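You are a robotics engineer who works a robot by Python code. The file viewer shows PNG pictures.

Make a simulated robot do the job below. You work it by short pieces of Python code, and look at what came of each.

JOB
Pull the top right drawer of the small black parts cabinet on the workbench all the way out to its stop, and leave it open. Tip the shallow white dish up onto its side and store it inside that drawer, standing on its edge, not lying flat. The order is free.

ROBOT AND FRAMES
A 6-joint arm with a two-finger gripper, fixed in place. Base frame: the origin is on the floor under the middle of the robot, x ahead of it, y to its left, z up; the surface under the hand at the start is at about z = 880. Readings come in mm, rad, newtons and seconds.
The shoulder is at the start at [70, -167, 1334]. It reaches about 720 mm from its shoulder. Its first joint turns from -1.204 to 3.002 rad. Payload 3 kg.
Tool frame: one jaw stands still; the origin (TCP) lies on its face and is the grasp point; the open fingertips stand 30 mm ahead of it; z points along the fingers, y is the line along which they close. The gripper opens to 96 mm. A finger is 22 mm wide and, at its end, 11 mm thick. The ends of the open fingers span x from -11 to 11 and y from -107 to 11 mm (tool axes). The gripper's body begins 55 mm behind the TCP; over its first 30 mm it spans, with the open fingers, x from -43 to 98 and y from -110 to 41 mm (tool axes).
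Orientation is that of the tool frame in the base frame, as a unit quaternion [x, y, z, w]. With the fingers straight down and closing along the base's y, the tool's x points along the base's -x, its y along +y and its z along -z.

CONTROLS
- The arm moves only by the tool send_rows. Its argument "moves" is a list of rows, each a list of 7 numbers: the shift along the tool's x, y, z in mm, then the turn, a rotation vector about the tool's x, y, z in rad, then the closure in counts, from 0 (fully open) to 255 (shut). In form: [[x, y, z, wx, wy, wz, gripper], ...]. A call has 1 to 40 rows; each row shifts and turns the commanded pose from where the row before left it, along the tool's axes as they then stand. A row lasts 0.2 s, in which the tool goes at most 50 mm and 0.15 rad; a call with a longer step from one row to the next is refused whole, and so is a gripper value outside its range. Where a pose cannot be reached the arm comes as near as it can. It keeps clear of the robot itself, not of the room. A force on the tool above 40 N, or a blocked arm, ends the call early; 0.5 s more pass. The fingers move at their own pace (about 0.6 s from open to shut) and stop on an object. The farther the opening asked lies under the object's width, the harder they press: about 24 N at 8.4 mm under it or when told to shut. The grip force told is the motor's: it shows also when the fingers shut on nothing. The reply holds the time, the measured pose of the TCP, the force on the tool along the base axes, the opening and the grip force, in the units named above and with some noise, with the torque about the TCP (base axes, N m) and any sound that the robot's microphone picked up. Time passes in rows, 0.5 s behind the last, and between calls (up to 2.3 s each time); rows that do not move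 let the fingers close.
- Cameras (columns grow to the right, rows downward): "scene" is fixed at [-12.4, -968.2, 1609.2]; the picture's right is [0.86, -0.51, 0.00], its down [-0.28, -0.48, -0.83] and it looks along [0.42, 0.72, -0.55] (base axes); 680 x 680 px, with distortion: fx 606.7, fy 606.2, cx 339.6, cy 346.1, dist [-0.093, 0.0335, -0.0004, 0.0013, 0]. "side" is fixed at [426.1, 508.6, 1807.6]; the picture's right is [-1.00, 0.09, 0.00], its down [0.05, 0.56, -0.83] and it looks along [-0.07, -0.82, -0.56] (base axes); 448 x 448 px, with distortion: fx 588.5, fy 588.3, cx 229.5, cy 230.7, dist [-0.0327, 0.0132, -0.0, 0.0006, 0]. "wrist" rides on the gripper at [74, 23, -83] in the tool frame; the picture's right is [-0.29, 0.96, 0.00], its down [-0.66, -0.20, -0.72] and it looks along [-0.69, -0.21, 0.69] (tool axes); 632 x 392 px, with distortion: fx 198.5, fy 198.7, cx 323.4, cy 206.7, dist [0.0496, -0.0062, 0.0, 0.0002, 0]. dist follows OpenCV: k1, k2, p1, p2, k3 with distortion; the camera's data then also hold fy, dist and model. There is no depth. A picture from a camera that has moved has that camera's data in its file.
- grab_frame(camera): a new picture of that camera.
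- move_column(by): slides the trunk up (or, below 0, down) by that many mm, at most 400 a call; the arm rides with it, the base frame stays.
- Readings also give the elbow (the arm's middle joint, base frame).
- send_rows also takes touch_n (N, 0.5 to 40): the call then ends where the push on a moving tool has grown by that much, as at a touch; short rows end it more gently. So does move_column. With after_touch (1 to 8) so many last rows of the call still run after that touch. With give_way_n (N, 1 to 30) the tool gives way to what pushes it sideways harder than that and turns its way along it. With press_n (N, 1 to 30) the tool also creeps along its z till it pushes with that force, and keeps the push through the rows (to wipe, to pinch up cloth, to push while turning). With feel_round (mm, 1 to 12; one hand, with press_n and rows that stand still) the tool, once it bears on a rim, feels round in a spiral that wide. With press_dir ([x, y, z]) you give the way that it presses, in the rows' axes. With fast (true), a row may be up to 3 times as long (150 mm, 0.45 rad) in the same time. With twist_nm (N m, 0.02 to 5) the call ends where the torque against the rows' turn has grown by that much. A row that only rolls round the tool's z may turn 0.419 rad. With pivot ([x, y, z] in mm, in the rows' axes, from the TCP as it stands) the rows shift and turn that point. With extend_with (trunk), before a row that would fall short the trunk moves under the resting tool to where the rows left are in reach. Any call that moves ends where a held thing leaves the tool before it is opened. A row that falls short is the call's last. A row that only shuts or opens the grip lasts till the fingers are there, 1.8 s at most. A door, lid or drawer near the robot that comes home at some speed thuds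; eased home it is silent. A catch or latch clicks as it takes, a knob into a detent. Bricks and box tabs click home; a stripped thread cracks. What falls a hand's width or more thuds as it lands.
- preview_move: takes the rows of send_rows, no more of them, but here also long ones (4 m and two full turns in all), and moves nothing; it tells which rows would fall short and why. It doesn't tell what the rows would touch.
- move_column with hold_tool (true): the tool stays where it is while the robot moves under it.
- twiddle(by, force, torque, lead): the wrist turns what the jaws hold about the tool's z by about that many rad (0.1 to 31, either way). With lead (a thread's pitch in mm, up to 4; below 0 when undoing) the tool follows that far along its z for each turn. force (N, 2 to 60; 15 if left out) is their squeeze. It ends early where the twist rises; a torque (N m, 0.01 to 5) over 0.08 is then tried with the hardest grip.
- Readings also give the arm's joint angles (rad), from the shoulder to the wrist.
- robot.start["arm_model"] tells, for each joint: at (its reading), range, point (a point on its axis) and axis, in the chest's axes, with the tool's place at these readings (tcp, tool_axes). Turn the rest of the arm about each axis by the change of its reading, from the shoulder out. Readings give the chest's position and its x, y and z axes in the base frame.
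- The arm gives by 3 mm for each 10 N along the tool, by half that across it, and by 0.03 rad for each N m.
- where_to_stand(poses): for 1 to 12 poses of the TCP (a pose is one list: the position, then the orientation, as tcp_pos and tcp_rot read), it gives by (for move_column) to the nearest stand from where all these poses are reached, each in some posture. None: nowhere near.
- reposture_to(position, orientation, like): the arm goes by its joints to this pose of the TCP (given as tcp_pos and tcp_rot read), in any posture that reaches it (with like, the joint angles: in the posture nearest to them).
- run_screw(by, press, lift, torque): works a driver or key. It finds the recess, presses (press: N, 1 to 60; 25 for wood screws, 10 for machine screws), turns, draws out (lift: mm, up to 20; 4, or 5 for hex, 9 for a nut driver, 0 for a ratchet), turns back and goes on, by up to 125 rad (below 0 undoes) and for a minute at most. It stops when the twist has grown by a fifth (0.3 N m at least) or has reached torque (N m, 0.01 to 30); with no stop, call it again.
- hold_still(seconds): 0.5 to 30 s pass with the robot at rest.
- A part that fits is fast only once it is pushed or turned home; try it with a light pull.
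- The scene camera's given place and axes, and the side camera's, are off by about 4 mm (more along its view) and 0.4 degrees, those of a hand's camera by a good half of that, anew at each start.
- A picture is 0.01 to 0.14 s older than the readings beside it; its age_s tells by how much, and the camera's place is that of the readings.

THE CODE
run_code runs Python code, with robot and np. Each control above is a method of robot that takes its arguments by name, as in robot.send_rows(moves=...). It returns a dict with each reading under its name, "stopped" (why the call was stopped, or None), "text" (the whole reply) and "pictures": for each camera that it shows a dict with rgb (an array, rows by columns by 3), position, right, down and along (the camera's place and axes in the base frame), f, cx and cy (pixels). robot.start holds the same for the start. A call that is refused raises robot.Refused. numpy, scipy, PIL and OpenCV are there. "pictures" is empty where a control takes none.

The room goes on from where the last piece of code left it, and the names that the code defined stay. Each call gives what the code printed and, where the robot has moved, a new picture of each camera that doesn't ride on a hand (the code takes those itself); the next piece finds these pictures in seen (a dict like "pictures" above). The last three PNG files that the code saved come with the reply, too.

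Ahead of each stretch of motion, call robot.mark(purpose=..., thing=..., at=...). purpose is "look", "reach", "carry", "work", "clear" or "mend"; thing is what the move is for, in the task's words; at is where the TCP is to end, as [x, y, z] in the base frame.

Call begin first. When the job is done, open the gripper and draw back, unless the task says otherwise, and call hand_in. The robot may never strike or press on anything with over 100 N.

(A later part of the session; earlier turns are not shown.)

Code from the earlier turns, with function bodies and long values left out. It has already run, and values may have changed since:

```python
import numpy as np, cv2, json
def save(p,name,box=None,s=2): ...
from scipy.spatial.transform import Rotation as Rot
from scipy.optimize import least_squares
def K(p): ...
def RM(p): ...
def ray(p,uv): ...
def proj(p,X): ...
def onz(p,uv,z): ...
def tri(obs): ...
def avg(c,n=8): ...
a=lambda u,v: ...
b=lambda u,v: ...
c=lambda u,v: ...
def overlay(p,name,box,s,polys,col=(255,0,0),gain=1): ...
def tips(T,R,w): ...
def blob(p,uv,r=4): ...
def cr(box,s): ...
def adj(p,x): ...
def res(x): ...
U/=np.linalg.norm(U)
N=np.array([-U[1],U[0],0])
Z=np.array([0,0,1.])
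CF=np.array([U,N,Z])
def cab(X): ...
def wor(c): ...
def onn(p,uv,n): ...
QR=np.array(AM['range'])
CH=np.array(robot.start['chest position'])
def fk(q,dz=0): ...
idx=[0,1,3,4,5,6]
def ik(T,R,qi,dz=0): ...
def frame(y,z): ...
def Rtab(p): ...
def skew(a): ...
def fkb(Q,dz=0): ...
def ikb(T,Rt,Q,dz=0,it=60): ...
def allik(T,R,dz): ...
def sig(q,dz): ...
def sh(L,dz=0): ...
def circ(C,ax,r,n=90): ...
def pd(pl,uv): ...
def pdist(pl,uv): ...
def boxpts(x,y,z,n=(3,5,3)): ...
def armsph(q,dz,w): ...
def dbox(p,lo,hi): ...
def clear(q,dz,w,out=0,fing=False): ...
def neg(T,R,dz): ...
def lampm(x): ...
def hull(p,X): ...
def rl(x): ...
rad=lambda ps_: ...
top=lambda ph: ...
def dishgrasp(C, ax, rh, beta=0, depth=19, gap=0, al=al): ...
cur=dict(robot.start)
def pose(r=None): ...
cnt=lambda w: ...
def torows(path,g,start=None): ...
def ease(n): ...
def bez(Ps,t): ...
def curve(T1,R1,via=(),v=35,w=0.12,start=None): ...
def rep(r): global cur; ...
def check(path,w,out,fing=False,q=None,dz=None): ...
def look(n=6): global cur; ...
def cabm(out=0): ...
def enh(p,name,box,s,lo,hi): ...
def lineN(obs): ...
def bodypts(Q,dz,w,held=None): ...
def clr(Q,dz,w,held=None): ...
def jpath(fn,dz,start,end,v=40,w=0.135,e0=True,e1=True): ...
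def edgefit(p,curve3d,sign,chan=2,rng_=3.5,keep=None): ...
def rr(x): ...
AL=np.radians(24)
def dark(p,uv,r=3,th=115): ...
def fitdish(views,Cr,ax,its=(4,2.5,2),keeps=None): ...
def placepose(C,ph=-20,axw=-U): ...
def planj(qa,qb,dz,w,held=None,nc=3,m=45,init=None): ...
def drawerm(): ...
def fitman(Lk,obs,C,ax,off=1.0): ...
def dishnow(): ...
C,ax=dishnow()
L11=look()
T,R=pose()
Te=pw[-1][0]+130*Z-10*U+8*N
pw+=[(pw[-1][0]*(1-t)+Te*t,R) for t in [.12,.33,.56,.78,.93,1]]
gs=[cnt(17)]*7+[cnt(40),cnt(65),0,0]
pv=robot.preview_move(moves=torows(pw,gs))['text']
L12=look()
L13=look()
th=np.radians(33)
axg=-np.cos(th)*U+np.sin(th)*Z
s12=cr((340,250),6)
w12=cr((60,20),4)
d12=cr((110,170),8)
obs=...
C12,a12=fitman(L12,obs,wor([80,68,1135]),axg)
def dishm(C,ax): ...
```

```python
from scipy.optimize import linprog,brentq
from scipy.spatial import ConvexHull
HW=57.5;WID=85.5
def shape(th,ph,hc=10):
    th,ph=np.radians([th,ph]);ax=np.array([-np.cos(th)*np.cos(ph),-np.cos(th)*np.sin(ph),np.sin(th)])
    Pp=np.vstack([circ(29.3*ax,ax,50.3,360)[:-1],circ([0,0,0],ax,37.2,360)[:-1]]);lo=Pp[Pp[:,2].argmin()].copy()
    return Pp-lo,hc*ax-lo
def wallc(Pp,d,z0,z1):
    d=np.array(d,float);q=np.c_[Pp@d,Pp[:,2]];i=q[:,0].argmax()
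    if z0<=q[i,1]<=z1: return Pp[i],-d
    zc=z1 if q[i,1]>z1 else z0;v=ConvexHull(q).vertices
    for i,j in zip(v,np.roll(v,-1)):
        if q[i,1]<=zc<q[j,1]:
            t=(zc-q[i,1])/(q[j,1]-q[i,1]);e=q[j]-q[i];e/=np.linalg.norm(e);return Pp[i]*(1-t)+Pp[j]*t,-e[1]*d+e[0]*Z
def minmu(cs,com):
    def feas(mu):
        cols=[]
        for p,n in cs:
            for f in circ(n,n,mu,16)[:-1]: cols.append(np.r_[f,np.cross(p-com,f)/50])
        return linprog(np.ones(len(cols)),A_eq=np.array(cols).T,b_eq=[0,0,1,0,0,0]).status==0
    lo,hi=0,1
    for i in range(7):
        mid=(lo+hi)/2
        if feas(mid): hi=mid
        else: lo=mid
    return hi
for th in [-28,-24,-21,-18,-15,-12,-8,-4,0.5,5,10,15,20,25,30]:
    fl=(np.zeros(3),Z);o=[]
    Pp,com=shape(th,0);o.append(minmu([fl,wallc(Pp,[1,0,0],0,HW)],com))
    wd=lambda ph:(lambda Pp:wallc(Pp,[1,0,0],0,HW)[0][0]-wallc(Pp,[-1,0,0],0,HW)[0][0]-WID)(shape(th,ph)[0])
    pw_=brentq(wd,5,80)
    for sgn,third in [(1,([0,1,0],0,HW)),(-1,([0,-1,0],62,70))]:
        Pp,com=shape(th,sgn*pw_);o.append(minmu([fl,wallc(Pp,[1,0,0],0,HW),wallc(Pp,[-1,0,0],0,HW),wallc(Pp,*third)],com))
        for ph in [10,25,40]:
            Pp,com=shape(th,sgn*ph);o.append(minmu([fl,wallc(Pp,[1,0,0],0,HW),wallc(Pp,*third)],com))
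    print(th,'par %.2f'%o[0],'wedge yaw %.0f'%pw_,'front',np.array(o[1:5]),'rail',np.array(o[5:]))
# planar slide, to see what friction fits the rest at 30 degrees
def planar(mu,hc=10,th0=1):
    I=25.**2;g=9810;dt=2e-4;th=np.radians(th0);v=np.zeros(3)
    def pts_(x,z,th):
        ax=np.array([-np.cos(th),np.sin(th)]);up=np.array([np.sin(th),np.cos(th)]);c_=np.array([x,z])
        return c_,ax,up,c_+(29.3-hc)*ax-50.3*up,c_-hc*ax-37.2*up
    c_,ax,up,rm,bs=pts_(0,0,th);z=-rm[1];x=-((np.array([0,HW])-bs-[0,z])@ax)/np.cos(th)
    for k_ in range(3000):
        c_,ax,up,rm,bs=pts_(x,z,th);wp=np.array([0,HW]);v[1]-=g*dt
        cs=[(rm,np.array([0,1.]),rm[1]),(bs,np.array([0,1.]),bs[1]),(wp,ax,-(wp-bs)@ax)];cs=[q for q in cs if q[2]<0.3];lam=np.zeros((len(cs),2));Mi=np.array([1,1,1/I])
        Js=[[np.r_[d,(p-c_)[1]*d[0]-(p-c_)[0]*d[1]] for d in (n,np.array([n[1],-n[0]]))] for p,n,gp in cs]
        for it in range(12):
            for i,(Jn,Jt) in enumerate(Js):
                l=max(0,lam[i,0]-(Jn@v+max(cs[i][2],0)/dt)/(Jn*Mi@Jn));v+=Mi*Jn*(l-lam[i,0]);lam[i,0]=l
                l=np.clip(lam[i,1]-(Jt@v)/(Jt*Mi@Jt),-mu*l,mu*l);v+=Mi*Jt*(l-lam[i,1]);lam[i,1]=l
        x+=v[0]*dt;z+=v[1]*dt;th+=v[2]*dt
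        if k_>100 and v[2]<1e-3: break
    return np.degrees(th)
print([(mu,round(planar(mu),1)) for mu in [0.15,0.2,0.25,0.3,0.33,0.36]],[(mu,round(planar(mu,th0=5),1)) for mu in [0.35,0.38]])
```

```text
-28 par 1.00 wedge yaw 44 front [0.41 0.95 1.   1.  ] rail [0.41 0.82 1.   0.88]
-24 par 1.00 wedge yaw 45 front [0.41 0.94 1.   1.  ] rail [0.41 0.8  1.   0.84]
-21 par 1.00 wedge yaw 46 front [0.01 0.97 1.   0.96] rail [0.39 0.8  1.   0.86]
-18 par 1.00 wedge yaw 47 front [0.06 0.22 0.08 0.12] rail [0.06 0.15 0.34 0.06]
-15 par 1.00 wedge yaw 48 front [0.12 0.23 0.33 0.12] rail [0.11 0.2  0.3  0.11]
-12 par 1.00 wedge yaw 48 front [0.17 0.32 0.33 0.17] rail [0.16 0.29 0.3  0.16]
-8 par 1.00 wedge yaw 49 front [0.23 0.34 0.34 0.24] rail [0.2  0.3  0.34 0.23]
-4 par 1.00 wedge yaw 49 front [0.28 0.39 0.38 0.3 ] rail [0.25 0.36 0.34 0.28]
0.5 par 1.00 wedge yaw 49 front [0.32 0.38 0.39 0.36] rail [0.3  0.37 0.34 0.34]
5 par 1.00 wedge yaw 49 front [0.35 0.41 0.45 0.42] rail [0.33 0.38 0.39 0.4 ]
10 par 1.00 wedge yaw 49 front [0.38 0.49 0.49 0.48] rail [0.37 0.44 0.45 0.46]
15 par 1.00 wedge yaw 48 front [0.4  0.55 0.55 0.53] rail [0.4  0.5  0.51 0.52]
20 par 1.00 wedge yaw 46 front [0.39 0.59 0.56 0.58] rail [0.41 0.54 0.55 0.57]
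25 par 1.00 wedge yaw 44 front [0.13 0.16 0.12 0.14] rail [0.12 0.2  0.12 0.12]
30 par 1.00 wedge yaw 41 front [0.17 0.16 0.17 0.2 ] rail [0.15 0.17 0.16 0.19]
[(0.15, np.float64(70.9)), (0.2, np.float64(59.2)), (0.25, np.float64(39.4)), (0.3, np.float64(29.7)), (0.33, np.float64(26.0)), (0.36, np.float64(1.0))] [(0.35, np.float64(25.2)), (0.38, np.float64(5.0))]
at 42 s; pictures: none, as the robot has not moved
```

```python
for hc in [8.5,11.5]:
  for th in [-16,-13,-10,-7]:
    o=[]
    for sgn,third in [(1,([0,1,0],0,HW)),(-1,([0,-1,0],62,70))]:
        for ph in [28,32,36,40,44]:
            Pp,com=shape(th,sgn*ph,hc);o.append(minmu([fl,wallc(Pp,[1,0,0],0,HW),wallc(Pp,*third)],com))
    print(hc,th,np.array(o[:5]),np.array(o[5:]))
UL,NF,ZF=92.5,121.,1107.5
def axis_(th,ph): th,ph=np.radians([th,ph]);return np.array([-np.cos(th)*np.cos(ph),-np.cos(th)*np.sin(ph),np.sin(th)])
def stance(th,yaw):
    Pp,c0=shape(th,yaw,0);u=UL-wallc(Pp,[1,0,0],0,HW)[0][0]
    n=NF-wallc(Pp,[0,1,0],0,HW)[0][1] if yaw>0 else -wallc(Pp,[0,-1,0],62,70)[0][1]
    return wor(c0+[u,n,ZF]),axis_(th,yaw)@CF
def topr(ax,ph):
    up=Z-ax*ax[2];up/=np.linalg.norm(up);return np.cos(np.radians(ph))*up+np.sin(np.radians(ph))*np.cross(ax,up)
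QS=np.array([cur['joint angles'],[-0.3,1.8,0,1.05,-0.1,1.3,-2.8],[-0.5,2.1,0,0.6,0.3,1.6,-2.6],[0.2,2.0,0,1.4,-0.5,1.2,-2.5],[-0.8,2.0,0,1.0,0.6,1.3,-2.9]])
def neg2(T,R,dz):
    Q,e=ikb(T,R,QS,dz,40)
    for q in Q[e<0.5]:
        if sig(q,dz)<-0.09: return q
for yaw in [35,-38]:
  Cf,af=stance(-13,yaw);print(cab(Cf))
  for beta in [-15,0,15,30]:
    for ph in [-30,-15,0,15,30]:
      for dz in [-90,-170,-250]:
        q=neg2(*dishgrasp(Cf,af,topr(af,ph),beta,al=AL),dz)
        if q is None: continue
        q1=neg2(*dishgrasp(C12,a12,topr(a12,ph),beta,al=AL),dz)
        print(yaw,beta,ph,dz,sh([q]),{k_:v[0] for k_,v in clear(q,dz,15,124,True).items()},'| grasp',sh([q1]) if q1 is not None else None)
```

```text
8.5 -16 [0.29 0.21 0.16 0.13 0.13] [0.27 0.2  0.12 0.12 0.12]
8.5 -13 [0.3  0.21 0.19 0.19 0.19] [0.27 0.2  0.17 0.17 0.17]
8.5 -10 [0.3  0.25 0.24 0.23 0.23] [0.27 0.23 0.23 0.22 0.22]
8.5 -7 [0.31 0.29 0.29 0.28 0.28] [0.28 0.27 0.27 0.27 0.27]
11.5 -16 [0.29 0.21 0.16 0.07 0.07] [0.28 0.21 0.13 0.07 0.07]
11.5 -13 [0.3  0.21 0.16 0.12 0.12] [0.27 0.21 0.15 0.12 0.12]
11.5 -10 [0.3  0.22 0.19 0.18 0.18] [0.27 0.22 0.17 0.16 0.16]
11.5 -7 [0.31 0.23 0.23 0.23 0.23] [0.28 0.23 0.22 0.21 0.21]
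[  70.09   90.15 1163.1 ]
[  68.67   27.94 1163.1 ]
at 42 s; pictures: none, as the robot has not moved
```

```python
def stance(th,yaw):
    Pp,c0=shape(th,yaw,0)
    u=UL-wallc(Pp,[1,0,0],0,HW)[0][0] if abs(yaw)<90 else 8.5-wallc(Pp,[-1,0,0],0,HW)[0][0]
    n=NF-wallc(Pp,[0,1,0],0,HW)[0][1] if yaw>0 else -wallc(Pp,[0,-1,0],62,70)[0][1]
    return wor(c0+[u,n,ZF]),axis_(th,yaw)@CF
QRs=QR.copy();QR[6]=[-9,9]
QS=np.vstack([QS,[[-0.2,2.3,0,1.8,-1.2,1.2,-2],[1.0,2.2,0,1.5,-0.5,1.5,-2.5],[-0.9,1.9,0,1.2,-0.5,0.6,-2.5],[-0.9,1.8,0,1.2,1.2,0.8,-3.5]]])
import time;t0=time.time();FOUND=[]
for yaw in [36,-38]:
  Cf,af=stance(-13,yaw)
  for beta in [-45,-30,-15,0,15,30,45]:
    for ph in [-40,-20,0,20,40]:
      for dz in [20,-90,-200,-300]:
        q=neg2(*dishgrasp(Cf,af,topr(af,ph),beta,al=AL),dz)
        if q is None: continue
        q1=neg2(*dishgrasp(C12,a12,topr(a12,ph),beta,al=AL),dz)
        print(yaw,beta,ph,dz,' '.join('%.2f'%v for v in q[idx]),'s%.2f'%sig(q,dz),{k_:v[0] for k_,v in clear(q,dz,15,124,True).items()},'| grasp',sh([q1]) if q1 is not None else None)
QR[:]=QRs;print(time.time()-t0)
```

```text
36 0 40 -90 -0.75 1.78 0.91 0.42 1.80 -4.33 s-0.13 {'cab': 17, 'drawer': -6, 'lamp': 18, 'bench': 221} | grasp None
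36 0 40 -200 -0.46 1.85 0.83 0.37 1.84 -4.02 s-0.14 {'cab': 17, 'drawer': -6, 'lamp': 22, 'bench': 217} | grasp 0.33 1.85 1.38 -0.94 1.30 -3.08 s-0.19
36 15 0 -90 -1.03 1.97 0.69 0.66 1.90 -3.70 s-0.11 {'cab': 18, 'drawer': 5, 'lamp': 24, 'bench': 229} | grasp None
36 15 20 -90 -0.50 1.65 1.00 0.25 1.61 -3.89 s-0.10 {'cab': 30, 'drawer': 1, 'lamp': 18, 'bench': 217} | grasp None
36 15 20 -200 -0.26 1.76 0.92 0.22 1.65 -3.61 s-0.13 {'cab': 30, 'drawer': 1, 'lamp': 21, 'bench': 212} | grasp 0.37 1.84 1.43 -1.06 1.21 -2.69 s-0.18
36 15 20 -300 -0.47 2.04 0.62 0.59 1.84 -3.47 s-0.10 {'cab': 30, 'drawer': 1, 'lamp': 22, 'bench': 129} | grasp 0.11 2.24 1.13 -0.53 1.25 -2.90 s-0.30
36 15 40 -300 0.12 1.71 1.00 0.11 1.51 -3.65 s-0.12 {'cab': 27, 'drawer': -6, 'lamp': 12, 'bench': 108} | grasp 0.40 2.02 1.37 -0.82 1.14 -3.04 s-0.26
36 30 -20 -90 -0.77 1.92 0.82 0.40 1.65 -3.33 s-0.14 {'cab': 20, 'drawer': 1, 'lamp': 27, 'bench': 239} | grasp 0.01 1.90 1.41 -1.07 1.06 -2.12 s-0.20
36 30 0 20 -0.88 1.71 1.11 0.51 1.41 -3.94 s-0.12 {'cab': 37, 'drawer': 5, 'lamp': 22, 'bench': 227} | grasp None
36 30 0 -200 -0.01 1.69 0.98 -0.07 1.47 -3.16 s-0.11 {'cab': 37, 'drawer': 5, 'lamp': 21, 'bench': 207} | grasp 0.27 1.98 1.46 -1.09 1.09 -2.30 s-0.24
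36 30 0 -300 -0.29 2.03 0.72 0.36 1.65 -3.12 s-0.14 {'cab': 37, 'drawer': 5, 'lamp': 21, 'bench': 130} | grasp 0.08 2.32 1.14 -0.62 1.18 -2.52 s-0.31
36 45 -40 20 -1.01 1.95 0.91 0.40 1.41 -3.27 s-0.16 {'cab': 23, 'drawer': -7, 'lamp': 47, 'bench': 259} | grasp -0.42 2.04 1.41 -1.09 0.79 -1.76 s-0.25
36 45 -40 -90 -0.67 1.96 0.83 0.17 1.53 -2.98 s-0.16 {'cab': 23, 'drawer': -7, 'lamp': 47, 'bench': 259} | grasp -0.24 2.17 1.31 -0.94 1.04 -1.85 s-0.29
36 45 -20 -200 0.01 1.78 1.01 -0.23 1.38 -2.81 s-0.15 {'cab': 40, 'drawer': 1, 'lamp': 24, 'bench': 213} | grasp 0.07 2.23 1.40 -1.04 1.05 -1.96 s-0.32
36 45 -20 -300 -0.31 2.11 0.66 0.22 1.60 -2.81 s-0.14 {'cab': 40, 'drawer': 1, 'lamp': 24, 'bench': 136} | grasp -0.06 2.47 1.03 -0.68 1.23 -2.19 s-0.31
36 45 0 -300 0.39 1.72 1.09 -0.37 1.24 -2.79 s-0.13 {'cab': 57, 'drawer': 4, 'lamp': 27, 'bench': 108} | grasp 0.25 2.30 1.41 -1.00 0.97 -2.20 s-0.33
36 45 40 20 -0.58 1.38 1.15 -2.41 -1.38 -1.36 s-0.15 {'cab': 45, 'drawer': -9, 'lamp': 40, 'bench': 170} | grasp None
-38 -45 0 -90 -0.71 1.81 0.91 0.49 1.56 -3.43 s-0.13 {'cab': 30, 'drawer': 4, 'lamp': 21, 'bench': 224} | grasp None
-38 -45 0 -200 -0.52 1.92 0.77 0.46 1.64 -3.16 s-0.13 {'cab': 30, 'drawer': 4, 'lamp': 24, 'bench': 220} | grasp None
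-38 -45 20 -200 -0.02 1.79 1.00 -0.20 1.39 -3.08 s-0.15 {'cab': 38, 'drawer': 1, 'lamp': 24, 'bench': 214} | grasp None
-38 -45 20 -300 -0.33 2.12 0.63 0.24 1.62 -3.07 s-0.13 {'cab': 38, 'drawer': 1, 'lamp': 24, 'bench': 136} | grasp None
-38 -45 40 -300 0.02 2.10 0.95 -0.24 1.36 -3.07 s-0.23 {'cab': 49, 'drawer': -7, 'lamp': 51, 'bench': 137} | grasp None
-38 -30 -40 -200 -0.60 1.80 0.93 0.80 1.54 -2.85 s-0.11 {'cab': 11, 'drawer': -8, 'lamp': 27, 'bench': 161} | grasp None
-38 -30 -40 -300 -0.52 1.95 0.77 0.86 1.56 -2.61 s-0.11 {'cab': 11, 'drawer': -8, 'lamp': 26, 'bench': 122} | grasp None
-38 -30 -20 -200 -0.12 1.65 0.97 0.16 1.35 -2.82 s-0.09 {'cab': 29, 'drawer': 1, 'lamp': 14, 'bench': 203} | grasp None
-38 -30 -20 -300 -0.30 1.94 0.78 0.49 1.47 -2.72 s-0.13 {'cab': 29, 'drawer': 1, 'lamp': 14, 'bench': 125} | grasp None
-38 -30 0 -300 -0.02 1.92 0.91 0.07 1.33 -2.79 s-0.17 {'cab': 37, 'drawer': 5, 'lamp': 21, 'bench': 124} | grasp None
-38 -30 20 -300 0.23 1.90 1.08 -0.35 1.19 -2.80 s-0.20 {'cab': 43, 'drawer': 1, 'lamp': 30, 'bench': 122} | grasp None
-38 -30 40 -300 0.43 1.88 1.27 -0.77 1.09 -2.75 s-0.20 {'cab': 48, 'drawer': -7, 'lamp': 63, 'bench': 119} | grasp None
-38 -15 -40 -300 0.08 1.73 0.98 0.09 1.18 -2.31 s-0.12 {'cab': 14, 'drawer': -6, 'lamp': 13, 'bench': 110} | grasp None
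-38 -15 -20 -300 0.29 1.73 1.04 -0.27 1.13 -2.36 s-0.13 {'cab': 27, 'drawer': 1, 'lamp': 24, 'bench': 109} | grasp None
-38 -15 0 -300 0.52 1.68 1.15 -0.70 1.09 -2.36 s-0.11 {'cab': 36, 'drawer': 5, 'lamp': 26, 'bench': 105} | grasp None
-38 15 -40 -300 0.60 1.68 1.17 -0.99 1.06 -1.55 s-0.10 {'cab': 11, 'drawer': -7, 'lamp': 21, 'bench': 104} | grasp None
-38 30 -40 -300 0.46 1.91 1.26 -1.08 0.99 -1.30 s-0.20 {'cab': 12, 'drawer': -7, 'lamp': 61, 'bench': 120} | grasp None
-38 30 -20 -300 0.61 1.88 1.49 -1.51 0.96 -1.19 s-0.17 {'cab': 27, 'drawer': -7, 'lamp': 114, 'bench': 117} | grasp -0.28 2.45 0.68 -0.37 1.51 -2.43 s-0.20
-38 30 40 20 -0.42 0.83 1.81 -1.34 -0.87 -3.24 s-0.31 {'cab': 52, 'drawer': -18, 'lamp': 233, 'bench': 167} | grasp None
-38 45 -40 -300 0.29 2.15 1.28 -1.13 0.98 -1.08 s-0.28 {'cab': 13, 'drawer': -7, 'lamp': 120, 'bench': 138} | grasp None
-38 45 -20 -300 0.38 2.21 1.55 -1.55 0.90 -0.83 s-0.31 {'cab': 28, 'drawer': -10, 'lamp': 178, 'bench': 141} | grasp -0.06 2.47 1.03 -0.68 1.23 -2.19 s-0.31
-38 45 0 -300 0.36 2.34 1.80 -1.99 0.90 -0.50 s-0.30 {'cab': 39, 'drawer': -10, 'lamp': 227, 'bench': 148} | grasp 0.25 2.30 1.41 -1.00 0.97 -2.20 s-0.33
-38 45 20 20 -0.27 0.64 1.89 -1.10 -0.95 -3.41 s-0.32 {'cab': 47, 'drawer': -14, 'lamp': 248, 'bench': 187} | grasp None
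-38 45 20 -300 0.24 2.50 2.03 -2.41 1.06 -0.14 s-0.25 {'cab': 47, 'drawer': -14, 'lamp': 248, 'bench': 158} | grasp 0.61 1.93 1.67 -1.46 0.96 -2.24 s-0.19
-38 45 40 20 -0.20 0.54 1.64 -1.63 -0.96 -3.24 s-0.37 {'cab': 50, 'drawer': -23, 'lamp': 253, 'bench': 137} | grasp None
-38 45 40 -300 0.60 0.61 2.14 -0.58 -1.15 -4.67 s-0.21 {'cab': 50, 'drawer': -23, 'lamp': 253, 'bench': -65} | grasp None
4.344336032867432
at 42 s; pictures: none, as the robot has not moved
```

```python
FL=np.diag([-1.,-1,1])
def dg(C,ax,ph,beta,inside,depth=18):
    T,R=dishgrasp(C-0.7*ax,ax,topr(ax,ph),beta,depth=depth,al=AL)
    if inside: T=T-7*R[:,1];R=R@FL
    return T,R
def handpts(w):
    return dict(body=np.vstack([boxpts((-24,24),(-110,41),(-105,-55),(7,26,7)),boxpts((-43,-24),(-30,25),(-105,-55),(3,8,6))]),fing=np.vstack([boxpts((-11,11),(0,12),(-55,30),(5,3,18)),boxpts((-11,11),(-w-12,-w),(-55,30),(5,3,18))]),cam=np.array([[80,25,-90.]]))
BOX=dict(cab=([0,-158,879],[394,0,1179.5]),tabs=([110,0,879],[394,16,1143]),wR=([5,0,1106],[9,124,1167]),wL=([92,0,1106],[96,124,1167]),wF=([5,120,1106],[96,125,1167]),tab=([23,124,1139],[79,140,1143]))
def fine(T,R,w):
    best=(999,'')
    for nm,p in handpts(w).items():
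        p=cab(T+p@R.T)
        for ob,(lo,hi) in BOX.items():
            v=dbox(p,lo,hi).min()-(24 if nm=='cam' else 0)
            if v<best[0]: best=(round(float(v),1),nm+'-'+ob)
    return best
QS=np.vstack([QS[:7],QS[:7]+[0,0,0,0,0,0,np.pi]])
for yaw,betas,phs,dzs in [(37,[28,34,40],[-38,-30,-22],[-30,-90,-150]),(-39,[12,20,28],[-35,-25,-15,0],[-280,-340])]:
  Cf,af=stance(-12,yaw)
  for inside in [False,True]:
   for beta in betas:
    for ph in phs:
      Tf,Rf=dg(Cf,af,ph,beta,inside);Tg_,Rg_=dg(C12,a12,ph,beta,inside)
      f1_=fine(Tf+4*Rf[:,1],Rf,17);f0_=fine(Tf,Rf,17);f2_=fine(Tg_+2*Rg_[:,1],Rg_,18)
      if min(f1_[0],f0_[0],f2_[0])<4: continue
      for dz in dzs:
        q=neg2(Tf,Rf,dz);q1=neg2(Tg_,Rg_,dz);q2=neg2(Tf+4*Rf[:,1]+26*af+4*Z,Rf,dz)
        if q is None or q1 is None or q2 is None: continue
        print(yaw,inside,beta,ph,dz,sh([q]),'lamp',clear(q,dz,15,124)['lamp'][0],clear(q2,dz,15,124)['lamp'][0],min(f1_,f0_),'| grasp',sh([q1]),f2_)
```

```text
37 False 34 -22 -30 -0.84 1.87 0.92 0.38 1.52 2.85 s-0.15 lamp 26 9 (18.5, 'fing-wR') | grasp 0.04 1.72 1.50 -1.37 1.03 -1.97 s-0.10 (14.4, 'fing-wL')
37 True 34 -22 -90 -0.64 1.86 0.89 0.25 1.56 -0.13 s-0.15 lamp 25 5 (24.4, 'fing-wR') | grasp 0.07 1.86 1.45 -1.21 1.08 1.13 s-0.18 (12.5, 'fing-wL')
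37 True 40 -30 -30 -0.76 1.85 0.95 0.25 1.44 -0.14 s-0.15 lamp 30 9 (25.6, 'fing-wR') | grasp -0.09 1.85 1.49 -1.31 0.97 1.31 s-0.17 (11.9, 'fing-wL')
37 True 40 -30 -90 -0.58 1.87 0.90 0.14 1.50 0.03 s-0.16 lamp 30 10 (25.6, 'fing-wR') | grasp -0.05 2.00 1.43 -1.13 1.04 1.25 s-0.24 (11.9, 'fing-wL')
37 True 40 -30 -150 -0.52 1.95 0.81 0.16 1.60 0.14 s-0.16 lamp 32 11 (25.6, 'fing-wR') | grasp -0.06 2.15 1.32 -0.94 1.12 1.16 s-0.30 (11.9, 'fing-wL')
37 True 40 -22 -90 -0.29 1.68 1.01 -0.11 1.39 0.04 s-0.11 lamp 23 2 (24.8, 'fing-wR') | grasp 0.13 1.84 1.54 -1.39 1.08 1.28 s-0.16 (12.1, 'fing-wL')
37 True 40 -22 -150 -0.25 1.79 0.95 -0.05 1.46 0.13 s-0.15 lamp 24 3 (24.8, 'fing-wR') | grasp 0.08 2.06 1.44 -1.12 1.07 1.18 s-0.27 (12.1, 'fing-wL')
-39 True 28 -15 -340 0.48 2.08 1.43 -1.31 0.85 1.88 s-0.26 lamp 122 117 (9.2, 'body-wR') | grasp -0.39 2.50 0.40 -0.26 1.67 0.58 s-0.10 (13.4, 'fing-wL')
at 42 s; pictures: none, as the robot has not moved
```

```python
t0=time.time()
DZS=[20,-40,-90,-150,-210,-260,-310,-360,-420]
for yaw,betas,phs in [(37,[34,40,46],[-50,-43,-36]),(-39,[-30,-20,-10,0,10,20,28],[-30,-15,0,15,30])]:
  Cf,af=stance(-12,yaw)
  for inside in [False,True]:
   for beta in betas:
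    for ph in phs:
      Tf,Rf=dg(Cf,af,ph,beta,inside);Tg_,Rg_=dg(C12,a12,ph,beta,inside)
      f1_=fine(Tf+4*Rf[:,1],Rf,17);f0_=fine(Tf,Rf,17);f2_=fine(Tg_+2*Rg_[:,1],Rg_,18)
      if min(f1_[0],f0_[0],f2_[0])<5: continue
      pl_=[];
      for dz in DZS:
        q=neg2(Tf,Rf,dz)
        if q is None or abs(q[6])>2.9: continue
        q2=neg2(Tf+4*Rf[:,1]+26*af+4*Z,Rf,dz)
        if q2 is None: continue
        lc=clear(q2,dz,15,124)['lamp'][0]
        if lc>=15: pl_.append((dz,lc,round(float(q[6]),1)))
      if not pl_: continue
      gr=[(dz,round(float(q[6]),1)) for dz in DZS for q in [neg2(Tg_,Rg_,dz)] if q is not None]
      if gr: print(yaw,inside,beta,ph,min(f1_,f0_),pl_,'grasp',gr[0],gr[-1])
print(time.time()-t0)
```

```text
37 False 46 -36 (21.2, 'fing-wR') [(-150, 31, -2.9)] grasp (20, -1.7) (-260, -2.1)
37 True 46 -43 (25.2, 'fing-wL') [(-40, 30, 0.1)] grasp (20, 1.4) (-260, 1.0)
37 True 46 -36 (26.9, 'fing-wR') [(20, 18, -0.2), (-40, 16, 0.0), (-90, 17, 0.2), (-150, 18, 0.3)] grasp (20, 1.5) (-310, 0.9)
-39 False -30 30 (18.7, 'fing-wR') [(-310, 37, -2.8), (-360, 39, -2.9)] grasp (20, 2.7) (-150, 2.8)
-39 False -20 15 (17.5, 'fing-wR') [(-310, 25, -2.5), (-360, 29, -2.6), (-420, 33, -2.7)] grasp (20, 2.9) (-40, 3.0)
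-39 False -20 30 (16.9, 'fing-wR') [(-360, 57, -2.7), (-420, 60, -2.8)] grasp (20, 2.9) (-210, 2.9)
-39 False -10 -15 (8.9, 'fing-wR') [(-360, 16, -2.3), (-420, 20, -2.4)] grasp (-90, -2.9) (-90, -2.9)
-39 False 0 -15 (10.4, 'fing-wR') [(-360, 25, -2.1), (-420, 32, -2.2)] grasp (20, -3.0) (-150, -2.8)
-39 False 0 0 (11.6, 'body-wR') [(-360, 48, -2.1), (-420, 54, -2.3)] grasp (20, -3.0) (-210, -2.9)
-39 False 10 -30 (6.5, 'fing-wR') [(-360, 22, -1.8), (-420, 28, -1.9)] grasp (20, -2.7) (-150, -2.5)
-39 False 10 -15 (6.1, 'body-wR') [(-360, 48, -1.8), (-420, 53, -2.0)] grasp (20, -2.7) (-210, -2.6)
-39 True -30 30 (21.5, 'body-wR') [(-310, 27, 0.4), (-360, 30, 0.3), (-420, 32, 0.2)] grasp (20, -0.4) (-150, -0.3)
-39 True -20 0 (19.5, 'fing-wR') [(-360, 18, 0.6), (-420, 21, 0.5)] grasp (20, -0.2) (-90, -0.0)
-39 True -20 15 (20.2, 'body-wR') [(-360, 26, 0.5), (-420, 31, 0.4)] grasp (20, -0.3) (-150, -0.1)
-39 True -20 30 (10.8, 'body-wF') [(-360, 48, 0.5), (-420, 53, 0.4)] grasp (20, -0.3) (-210, -0.2)
-39 True -10 -15 (14.5, 'fing-wR') [(-360, 23, 0.8), (-420, 28, 0.8)] grasp (20, 0.0) (-90, 0.2)
-39 True -10 0 (20.1, 'fing-wR') [(-360, 27, 0.8), (-420, 35, 0.7)] grasp (20, -0.1) (-150, 0.1)
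-39 True -10 15 (12.6, 'body-wF') [(-360, 46, 0.8), (-420, 53, 0.6)] grasp (20, -0.1) (-210, -0.0)
-39 True -10 30 (6.1, 'body-wF') [(-360, 72, 0.8), (-420, 76, 0.6)] grasp (-90, -0.0) (-260, -0.1)
-39 True 0 -30 (9.3, 'fing-wR') [(-360, 22, 1.1), (-420, 30, 1.1)] grasp (20, 0.3) (-90, 0.4)
-39 True 0 -15 (15.8, 'fing-wR') [(-360, 28, 1.1), (-420, 37, 1.0)] grasp (20, 0.2) (-150, 0.4)
-39 True 0 0 (11.5, 'body-wR') [(-360, 47, 1.1), (-420, 54, 0.9)] grasp (20, 0.2) (-210, 0.2)
-39 True 10 -30 (11.4, 'fing-wR') [(-360, 27, 1.4), (-420, 34, 1.2)] grasp (20, 0.4) (-150, 0.6)
-39 True 10 -15 (11.2, 'body-wF') [(-360, 49, 1.4), (-420, 55, 1.2)] grasp (20, 0.4) (-260, 0.5)
-39 True 20 -30 (13.2, 'fing-wR') [(-360, 50, 1.6), (-420, 54, 1.4)] grasp (20, 0.7) (-210, 0.7)
-39 True 20 -15 (9.6, 'body-wF') [(-360, 83, 1.6), (-420, 85, 1.4)] grasp (-40, 0.8) (-260, 0.6)
-39 True 28 -30 (14.7, 'fing-wR') [(-360, 78, 1.7), (-420, 79, 1.6)] grasp (20, 1.0) (-260, 0.8)
-39 True 28 -15 (9.2, 'body-wR') [(-360, 116, 1.8), (-420, 114, 1.6)] grasp (-90, 1.0) (-310, 0.6)
12.522372484207153
at 42 s; pictures: none, as the robot has not moved
```

```python
def dg2(C,ax,ph,beta,depth=17):
    rh=topr(ax,ph);T,R=dishgrasp(C-0.7*ax,ax,rh,beta,depth=depth,al=AL)
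    gen=np.sin(AL)*rh+np.cos(AL)*ax;tg=R[:,2]-gen*(R[:,2]@gen);tg/=np.linalg.norm(tg);b_=np.radians(beta);d=depth/2
    e1=d*np.sin(b_)+11*np.cos(b_);e0=-d*np.tan(b_)-11/np.cos(b_)
    return T-tg*(e0+e1)/2,R,gen
Cf,af=stance(-13,40);print(cab(Cf))
for beta in [42,45,48]:
  for ph in [-38,-33,-28]:
    for dz in [-150,-190,-230]:
        Tf,Rf,gf=dg2(Cf,af,ph,beta);Tg_,Rg_,gg=dg2(C12,a12,ph,beta)
        q=neg2(Tf,Rf,dz);q1=neg2(Tg_+35*gg,Rg_,dz);q2=neg2(Tf+4*Rf[:,1]+28*gf,Rf,dz);q3=neg2(Tf+4*Rf[:,1]+28*gf+50*Z,Rf,dz)
        if q is None or q1 is None: continue
        print(beta,ph,dz,sh([q]),clear(q,dz,15,124)['lamp'][0],'|',(sh([q2]),clear(q2,dz,15,124)['lamp'][0]) if q2 is not None else None,q3 is not None,fine(Tf,Rf,20),'| grasp',sh([q1]))
save(L13['D'],'b.png',(140,212,210,277),15)
save(L13['W'],'c.png',(150,135,265,225),10)
```

```text
[  67.74   92.   1163.1 ]
42 -28 -190 -0.61 2.05 0.66 0.31 1.71 -2.99 s-0.13 37 | None False (15.5, 'fing-wR') | grasp -0.08 2.28 1.11 -0.80 1.22 -2.13 s-0.30
45 -38 -150 -0.80 2.09 0.58 0.35 1.75 -2.96 s-0.11 52 | None False (16.7, 'body-cab') | grasp -0.20 2.26 1.08 -0.80 1.23 -2.03 s-0.29
45 -33 -150 -0.60 2.00 0.75 0.22 1.62 -2.99 s-0.15 42 | None False (16.3, 'fing-wR') | grasp -0.10 2.23 1.19 -0.89 1.17 -2.01 s-0.30
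45 -33 -190 -0.66 2.08 0.60 0.31 1.73 -2.93 s-0.12 43 | None False (16.3, 'fing-wR') | grasp -0.14 2.32 1.05 -0.77 1.25 -2.09 s-0.30
45 -28 -150 -0.43 1.92 0.87 0.10 1.51 -3.00 s-0.17 35 | None False (15.8, 'fing-wR') | grasp -0.01 2.18 1.28 -1.00 1.13 -2.00 s-0.30
45 -28 -190 -0.46 2.00 0.77 0.18 1.60 -2.95 s-0.16 35 | None False (15.8, 'fing-wR') | grasp -0.05 2.28 1.16 -0.86 1.19 -2.08 s-0.31
45 -28 -230 -0.57 2.10 0.58 0.32 1.73 -2.90 s-0.11 36 | None False (15.8, 'fing-wR') | grasp -0.11 2.38 1.00 -0.73 1.28 -2.16 s-0.29
48 -38 -150 -0.64 2.04 0.71 0.21 1.63 -2.93 s-0.15 51 | None False (17.2, 'fing-wR') | grasp -0.18 2.27 1.13 -0.86 1.20 -1.98 s-0.30
48 -38 -190 -0.72 2.12 0.53 0.32 1.77 -2.87 s-0.10 52 | None False (17.2, 'fing-wR') | grasp -0.22 2.36 0.99 -0.75 1.29 -2.05 s-0.29
48 -33 -150 -0.47 1.96 0.85 0.09 1.52 -2.94 s-0.17 42 | None False (16.6, 'fing-wR') | grasp -0.09 2.23 1.23 -0.96 1.15 -1.96 s-0.31
48 -33 -190 -0.51 2.04 0.73 0.18 1.62 -2.90 s-0.15 43 | None False (16.6, 'fing-wR') | grasp -0.12 2.32 1.10 -0.83 1.22 -2.04 s-0.31
48 -28 -150 -0.31 1.86 0.94 -0.03 1.43 -2.94 s-0.17 35 | None False (16.0, 'fing-wR') | grasp 0.00 2.19 1.32 -1.07 1.10 -1.93 s-0.30
48 -28 -190 -0.34 1.96 0.86 0.06 1.50 -2.91 s-0.17 35 | None False (16.0, 'fing-wR') | grasp -0.03 2.29 1.20 -0.92 1.16 -2.02 s-0.32
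48 -28 -230 -0.42 2.06 0.71 0.18 1.61 -2.87 s-0.15 36 | None False (16.0, 'fing-wR') | grasp -0.08 2.38 1.05 -0.79 1.24 -2.11 s-0.30
at 42 s; pictures: b.png, c.png
```

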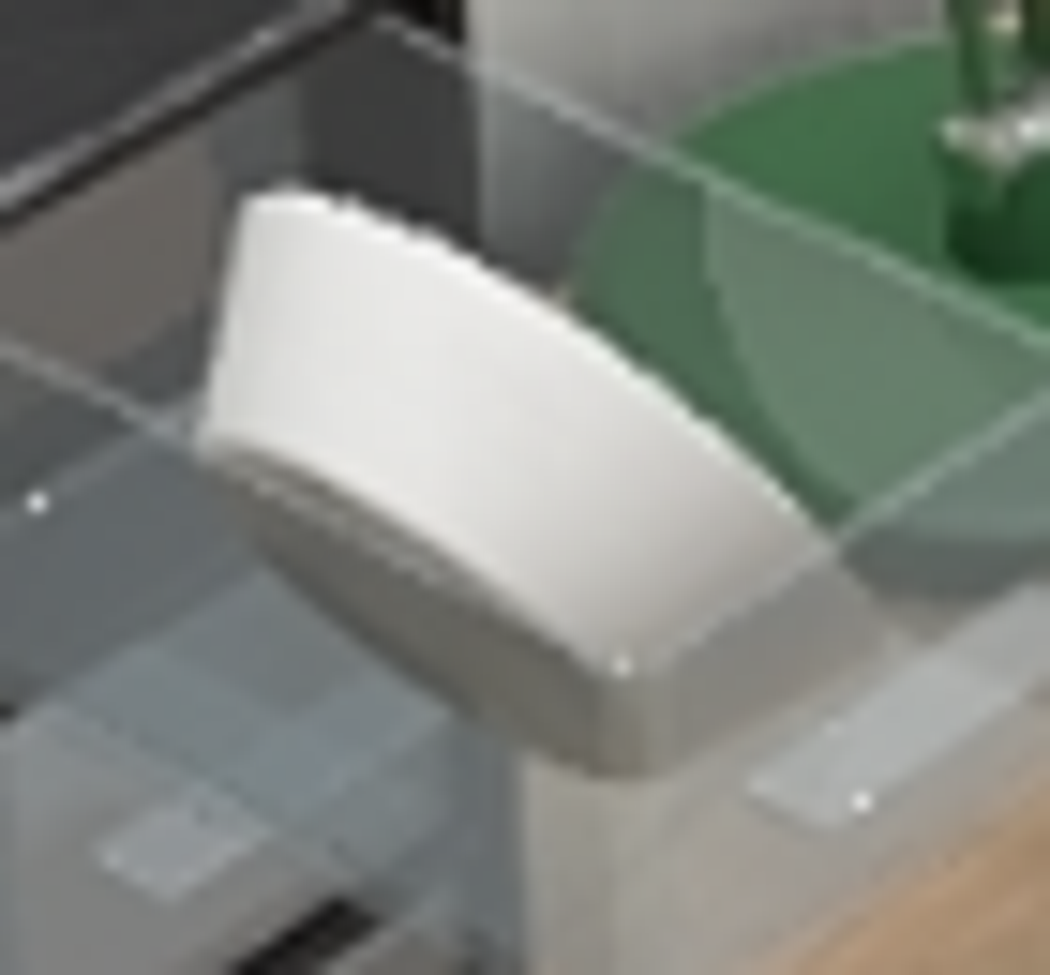

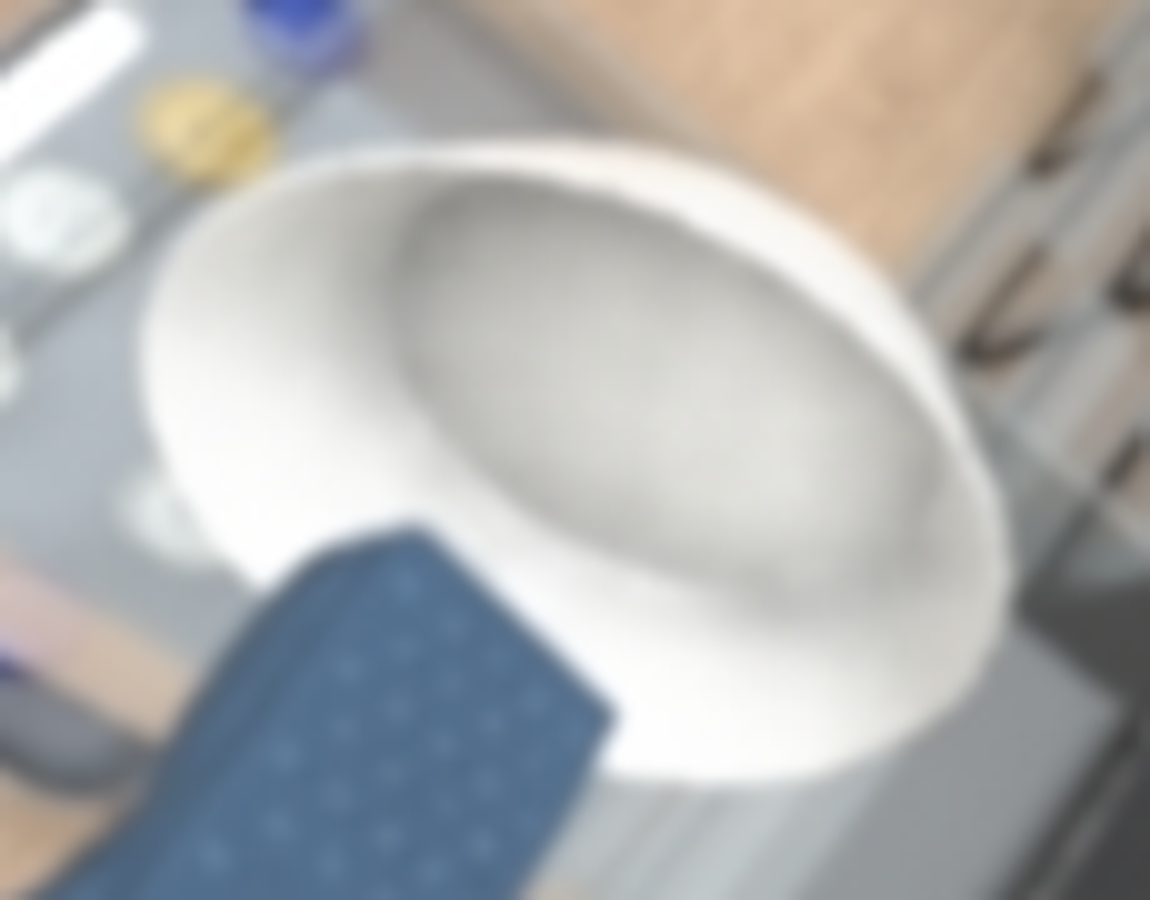

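```python
d13=cr((140,212),15);w13=cr((150,135),10)
obs=[('S','r',s12(*q)) for q in [(490,321),(620,365),(702,530),(640,690),(490,755),(340,690),(268,540),(330,385)]]+\
[('W','r',w13(*q)) for q in [(330,155),(200,215),(142,350),(170,470),(240,575),(650,780),(760,787),(880,755),(980,670),(1013,575)]]+\
[('W','i',w13(*q)) for q in [(500,172),(620,195),(740,250),(860,337)]]+[('W','b',w13(*q)) for q in [(600,140),(720,165),(830,225),(900,295)]]+\
[('D','r',d13(*q)) for q in [(290,185),(400,222),(520,290),(650,378),(770,478),(900,635)]]+[('D','b',d13(*q)) for q in [(195,455),(265,560),(380,662),(500,740),(610,780),(300,458),(420,520),(530,605)]]
def fitman(Lk,obs,C,ax,off=1.0):
    def rr(x):
        a_=Rot.from_rotvec(x[3:6]*1e-2).apply(ax);cc=dict(r=circ(x[:3]+29.3*a_,a_,50.3),i=circ(x[:3]+29.8*a_,a_,48.8),b=circ(x[:3],a_,37.1))
        of=dict(W=0,D=x[6:8],S=x[8:10]);H={(k_,t_):proj(Lk[k_],cc[t_])+of[k_] for k_,t_ in {o[:2] for o in obs}}
        return np.r_[[pdist(H[k_,t_],uv)/0.4 for k_,t_,uv in obs],x[3:6]@ax,x[6:10]/off]
    s=least_squares(rr,np.r_[C,np.zeros(7)],loss='soft_l1');a_=Rot.from_rotvec(s.x[3:6]*1e-2).apply(ax)
    print('rms',round(np.std(s.fun),2),s.x[6:],'centre',cab(s.x[:3]),'lean,yaw',angs(a_));return s.x[:3],a_
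def angs(a_): a_=CF@a_;return np.degrees([np.arcsin(a_[2]),np.arctan2(-a_[1],-a_[0])])
C13,a13=fitman(L13,obs,C12,a12)
def ddish(p,C,ax):
    d=p-C;h_=d@ax;r_=np.linalg.norm(d-h_[:,None]*ax,axis=1);q=np.c_[r_,h_];o=[]
    for A_,B_ in [((0,2),(36,2)),((36,2),(47.7,27.7))]:
        A_=np.array(A_,float);e=np.array(B_)-A_;t=np.clip((q-A_)@e/(e@e),0,1);o.append(np.linalg.norm(q-A_-t[:,None]*e,axis=1)-2.2)
    return np.minimum(*o)
def fdish(T,R,w,C,ax):
    p=T+handpts(w)['fing']@R.T;d=ddish(p,C,ax);n=len(d)//2;return round(float(d[:n].min()),1),round(float(d[n:].min()),1),round(float(ddish(T+handpts(w)['body']@R.T,C,ax).min()),1)
B2,PH2,DZ2=47,-31,-175
Tg2,Rg2,gg=dg2(C13,a13,PH2,B2);Tf,Rf,gf=dg2(Cf,af,PH2,B2)
print('grasp',cab(Tg2),CF@Rg2[:,2],fdish(Tg2,Rg2,8.5,C13,a13),fine(Tg2+4*Rg2[:,1],Rg2,22))
print('place',cab(Tf),CF@Rf[:,2],CF@Rf[:,1],CF@gf)
for mix in [0,0.3,0.6]:
  dv=(1-mix)*(-Rf[:,2])+mix*gf;dv/=np.linalg.norm(dv);q=neg2(Tf,Rf,DZ2)
  for d in [0,10,20,30,40]:
    T_=Tf+4*Rf[:,1]+d*dv;Q,e=ikb(T_,Rf,q[None],DZ2);q=Q[0]
    print(mix,d,sh([q]),round(e[0],1),clear(q,DZ2,22,124)['lamp'],fdish(T_,Rf,22,Cf,af),fine(T_,Rf,22))
```

```text
rms 0.8 [ 0.92  0.29 -0.98 -1.11] centre [  76.77   67.9  1140.63] lean,yaw [28.15  1.35]
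grasp [  70.27   48.98 1201.69] [ 0.27 -0.48 -0.84] (-0.3, 0.3, 43.8) (9.9, 'fing-wL')
place [  45.02   48.44 1204.51] [ 0.88  0.11 -0.46] [ 0.47 -0.22  0.85] [-0.61 -0.78  0.13]
0 0 -0.48 2.00 0.79 0.15 1.57 -2.93 s-0.16 0.0 (42, 'wrist') (3.7, 8.8, 43.8) (18.2, 'fing-wR')
0 10 -0.50 2.01 0.73 0.17 1.62 -2.93 s-0.15 0.0 (35, 'wrist') (3.7, 10.2, 53.6) (18.2, 'fing-wR')
0 20 -0.53 2.01 0.67 0.19 1.67 -2.94 s-0.14 0.0 (28, 'wrist') (4.1, 10.2, 63.4) (18.2, 'fing-wR')
0 30 -0.57 2.02 0.60 0.23 1.72 -2.94 s-0.12 0.0 (22, 'wrist') (6.5, 10.2, 73.2) (18.2, 'fing-wR')
0 40 -0.63 2.03 0.51 0.28 1.79 -2.95 s-0.09 0.0 (17, 'wrist') (12.2, 11.8, 83.1) (18.2, 'fing-wR')
0.3 0 -0.48 2.00 0.79 0.15 1.57 -2.93 s-0.16 0.0 (42, 'wrist') (3.7, 8.8, 43.8) (18.2, 'fing-wR')
0.3 10 -0.53 2.02 0.71 0.20 1.63 -2.94 s-0.14 0.0 (35, 'wrist') (3.7, 11.3, 53.8) (17.7, 'fing-wR')
0.3 20 -0.60 2.03 0.62 0.25 1.69 -2.96 s-0.12 0.0 (29, 'wrist') (3.9, 12.3, 63.8) (17.2, 'fing-wR')
0.3 30 -0.70 2.05 0.50 0.34 1.77 -2.96 s-0.08 0.0 (23, 'wrist') (7.0, 13.3, 73.8) (16.8, 'fing-wR')
0.3 40 -0.91 2.08 0.27 0.53 1.90 -2.95 s0.00 1.3 (19, 'wrist') (14.7, 17.6, 83.8) (16.3, 'fing-wR')
0.6 0 -0.48 2.00 0.79 0.15 1.57 -2.93 s-0.16 0.0 (42, 'wrist') (3.7, 8.8, 43.8) (18.2, 'fing-wR')
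0.6 10 -0.56 2.03 0.69 0.22 1.64 -2.95 s-0.14 0.0 (36, 'wrist') (3.7, 12.1, 53.4) (17.3, 'fing-wR')
0.6 20 -0.67 2.05 0.57 0.32 1.72 -2.97 s-0.10 0.0 (30, 'wrist') (3.7, 13.7, 63.2) (16.2, 'fing-wR')
0.6 30 -0.95 2.10 0.28 0.56 1.88 -2.96 s-0.00 0.3 (26, 'wrist') (8.5, 15.9, 73.0) (15.1, 'fing-wR')
0.6 40 -0.88 2.09 0.34 0.48 1.88 -3.00 s-0.02 19.0 (28, 'wrist') (17.3, 21.8, 82.8) (14.2, 'fing-wR')
at 42 s; pictures: none, as the robot has not moved
```

```python
DZ=cur['chest position'][2]-CH[2];drop=DZ2-DZ
Tp2=Tg2+6*Rg2[:,1]+25*gg-15*Rg2[:,2]
path=curve(Tp2-drop*Z,Rg2,v=25,w=0.12)
check(path,40,124,True);print(drop,fdish(Tp2,Rg2,22,C13,a13),fine(Tp2,Rg2,22),clear(neg2(Tp2,Rg2,DZ2),DZ2,22,124))
pv=robot.preview_move(moves=torows(path,cnt(22)))['text'];print(pv)
if 'every row' in pv:
    robot.mark(purpose='mend',thing='shallow white dish',at=Tg2.tolist())
    rep(robot.send_rows(moves=torows(path,cnt(22))))
    if not cur['stopped']: rep(robot.move_column(by=float(drop)))
print(cab(Tp2))
L14=look()
overlay(L14['W'],'c.png',(140,60,420,290),4.5,dishm(C13,a13)+drawerm())
overlay(L14['S'],'a.png',(340,230,520,410),5,dishm(C13,a13)+tips(L14['T'],L14['R'],L14['w']))
```

```text
-0.36 2.05 0.65 0.11 1.67 -2.72 e0.0 s-0.14 {'cab': (135, 'finger'), 'drawer': (131, 'finger'), 'lamp': (76, 'wrist'), 'bench': (341, 'upper')}
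-0.26 2.04 0.72 -0.02 1.59 -2.68 e0.0 s-0.16 {'cab': (131, 'finger'), 'drawer': (127, 'finger'), 'lamp': (86, 'wrist'), 'bench': (341, 'upper')}
-0.16 2.04 0.82 -0.20 1.49 -2.60 e0.0 s-0.19 {'cab': (125, 'finger'), 'drawer': (122, 'finger'), 'lamp': (103, 'wrist'), 'bench': (342, 'upper')}
-0.09 2.05 0.91 -0.35 1.41 -2.51 e0.0 s-0.21 {'cab': (120, 'finger'), 'drawer': (117, 'finger'), 'lamp': (123, 'wrist'), 'bench': (343, 'upper')}
-0.04 2.08 0.98 -0.48 1.34 -2.42 e0.0 s-0.24 {'cab': (116, 'finger'), 'drawer': (113, 'finger'), 'lamp': (144, 'wrist'), 'bench': (345, 'upper')}
-0.02 2.11 1.04 -0.60 1.29 -2.32 e0.0 s-0.25 {'cab': (112, 'finger'), 'drawer': (109, 'finger'), 'lamp': (166, 'wrist'), 'bench': (347, 'upper')}
-0.01 2.16 1.10 -0.71 1.24 -2.23 e0.0 s-0.27 {'cab': (109, 'finger'), 'drawer': (105, 'finger'), 'lamp': (188, 'body'), 'bench': (350, 'upper')}
-0.03 2.21 1.15 -0.80 1.21 -2.13 e0.0 s-0.29 {'cab': (106, 'finger'), 'drawer': (100, 'finger'), 'lamp': (196, 'body'), 'bench': (354, 'upper')}
-0.05 2.25 1.18 -0.85 1.19 -2.06 e0.0 s-0.31 {'cab': (105, 'finger'), 'drawer': (98, 'finger'), 'lamp': (202, 'body'), 'bench': (356, 'upper')}
-0.06 2.28 1.19 -0.87 1.18 -2.03 e0.0 s-0.31 {'cab': (104, 'finger'), 'drawer': (96, 'finger'), 'lamp': (206, 'body'), 'bench': (358, 'upper')}
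-84.59999999999991 (15.5, 18.6, 79.6) (36.5, 'fing-wR') {'cab': (112, 'body'), 'drawer': (61, 'body'), 'lamp': (184, 'body'), 'bench': (273, 'upper')}
every row is in reach
t: 44.3
tcp_pos: [462.1, -433.5, 1320.5]
tcp_rot: [0.623, 0.728, 0.118, 0.262]
wrist_force: [0.0, -0.4, -0.4]
torque: [0.04, -0.01, 0.01]
grip_width: 21.6
grip_force: 0.0
joint angles: [-0.058, 2.288, 0.0, 1.197, -0.874, 1.175, -2.011]
elbow: [106.1, -363.8, 1415.2]
joints allow a turn about the tool's z of: [4.887, -0.873]
trunk travel left (down, up): [-821.0, 119.0]
chest position: [0.3, -2.8, 1244.7]
chest axes: [[1.0, 0.0, -0.0004], [0.0, 1.0, 0.0025], [0.0004, -0.0025, 1.0]]
cab [  56.88   46.38 1320.5 ]
t: 45.9
tcp_pos: [461.4, -432.2, 1236.3]
tcp_rot: [0.623, 0.728, 0.118, 0.262]
wrist_force: [-0.2, 0.1, 0.4]
torque: [0.02, -0.01, 0.0]
grip_width: 21.6
grip_force: 0.1
joint angles: [-0.059, 2.29, 0.0, 1.196, -0.873, 1.175, -2.012]
elbow: [108.2, -362.8, 1329.5]
trunk travel left (down, up): [-737.0, 203.0]
chest position: [-0.4, -3.9, 1158.5]
chest axes: [[1.0, 0.0, -0.0002], [0.0, 1.0, 0.0023], [0.0002, -0.0023, 1.0]]
cab [  57.3   47.8 1236.3]
[  54.75   47.81 1235.68]
at 46 s; pictures: scene, side, c.png, a.png
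```

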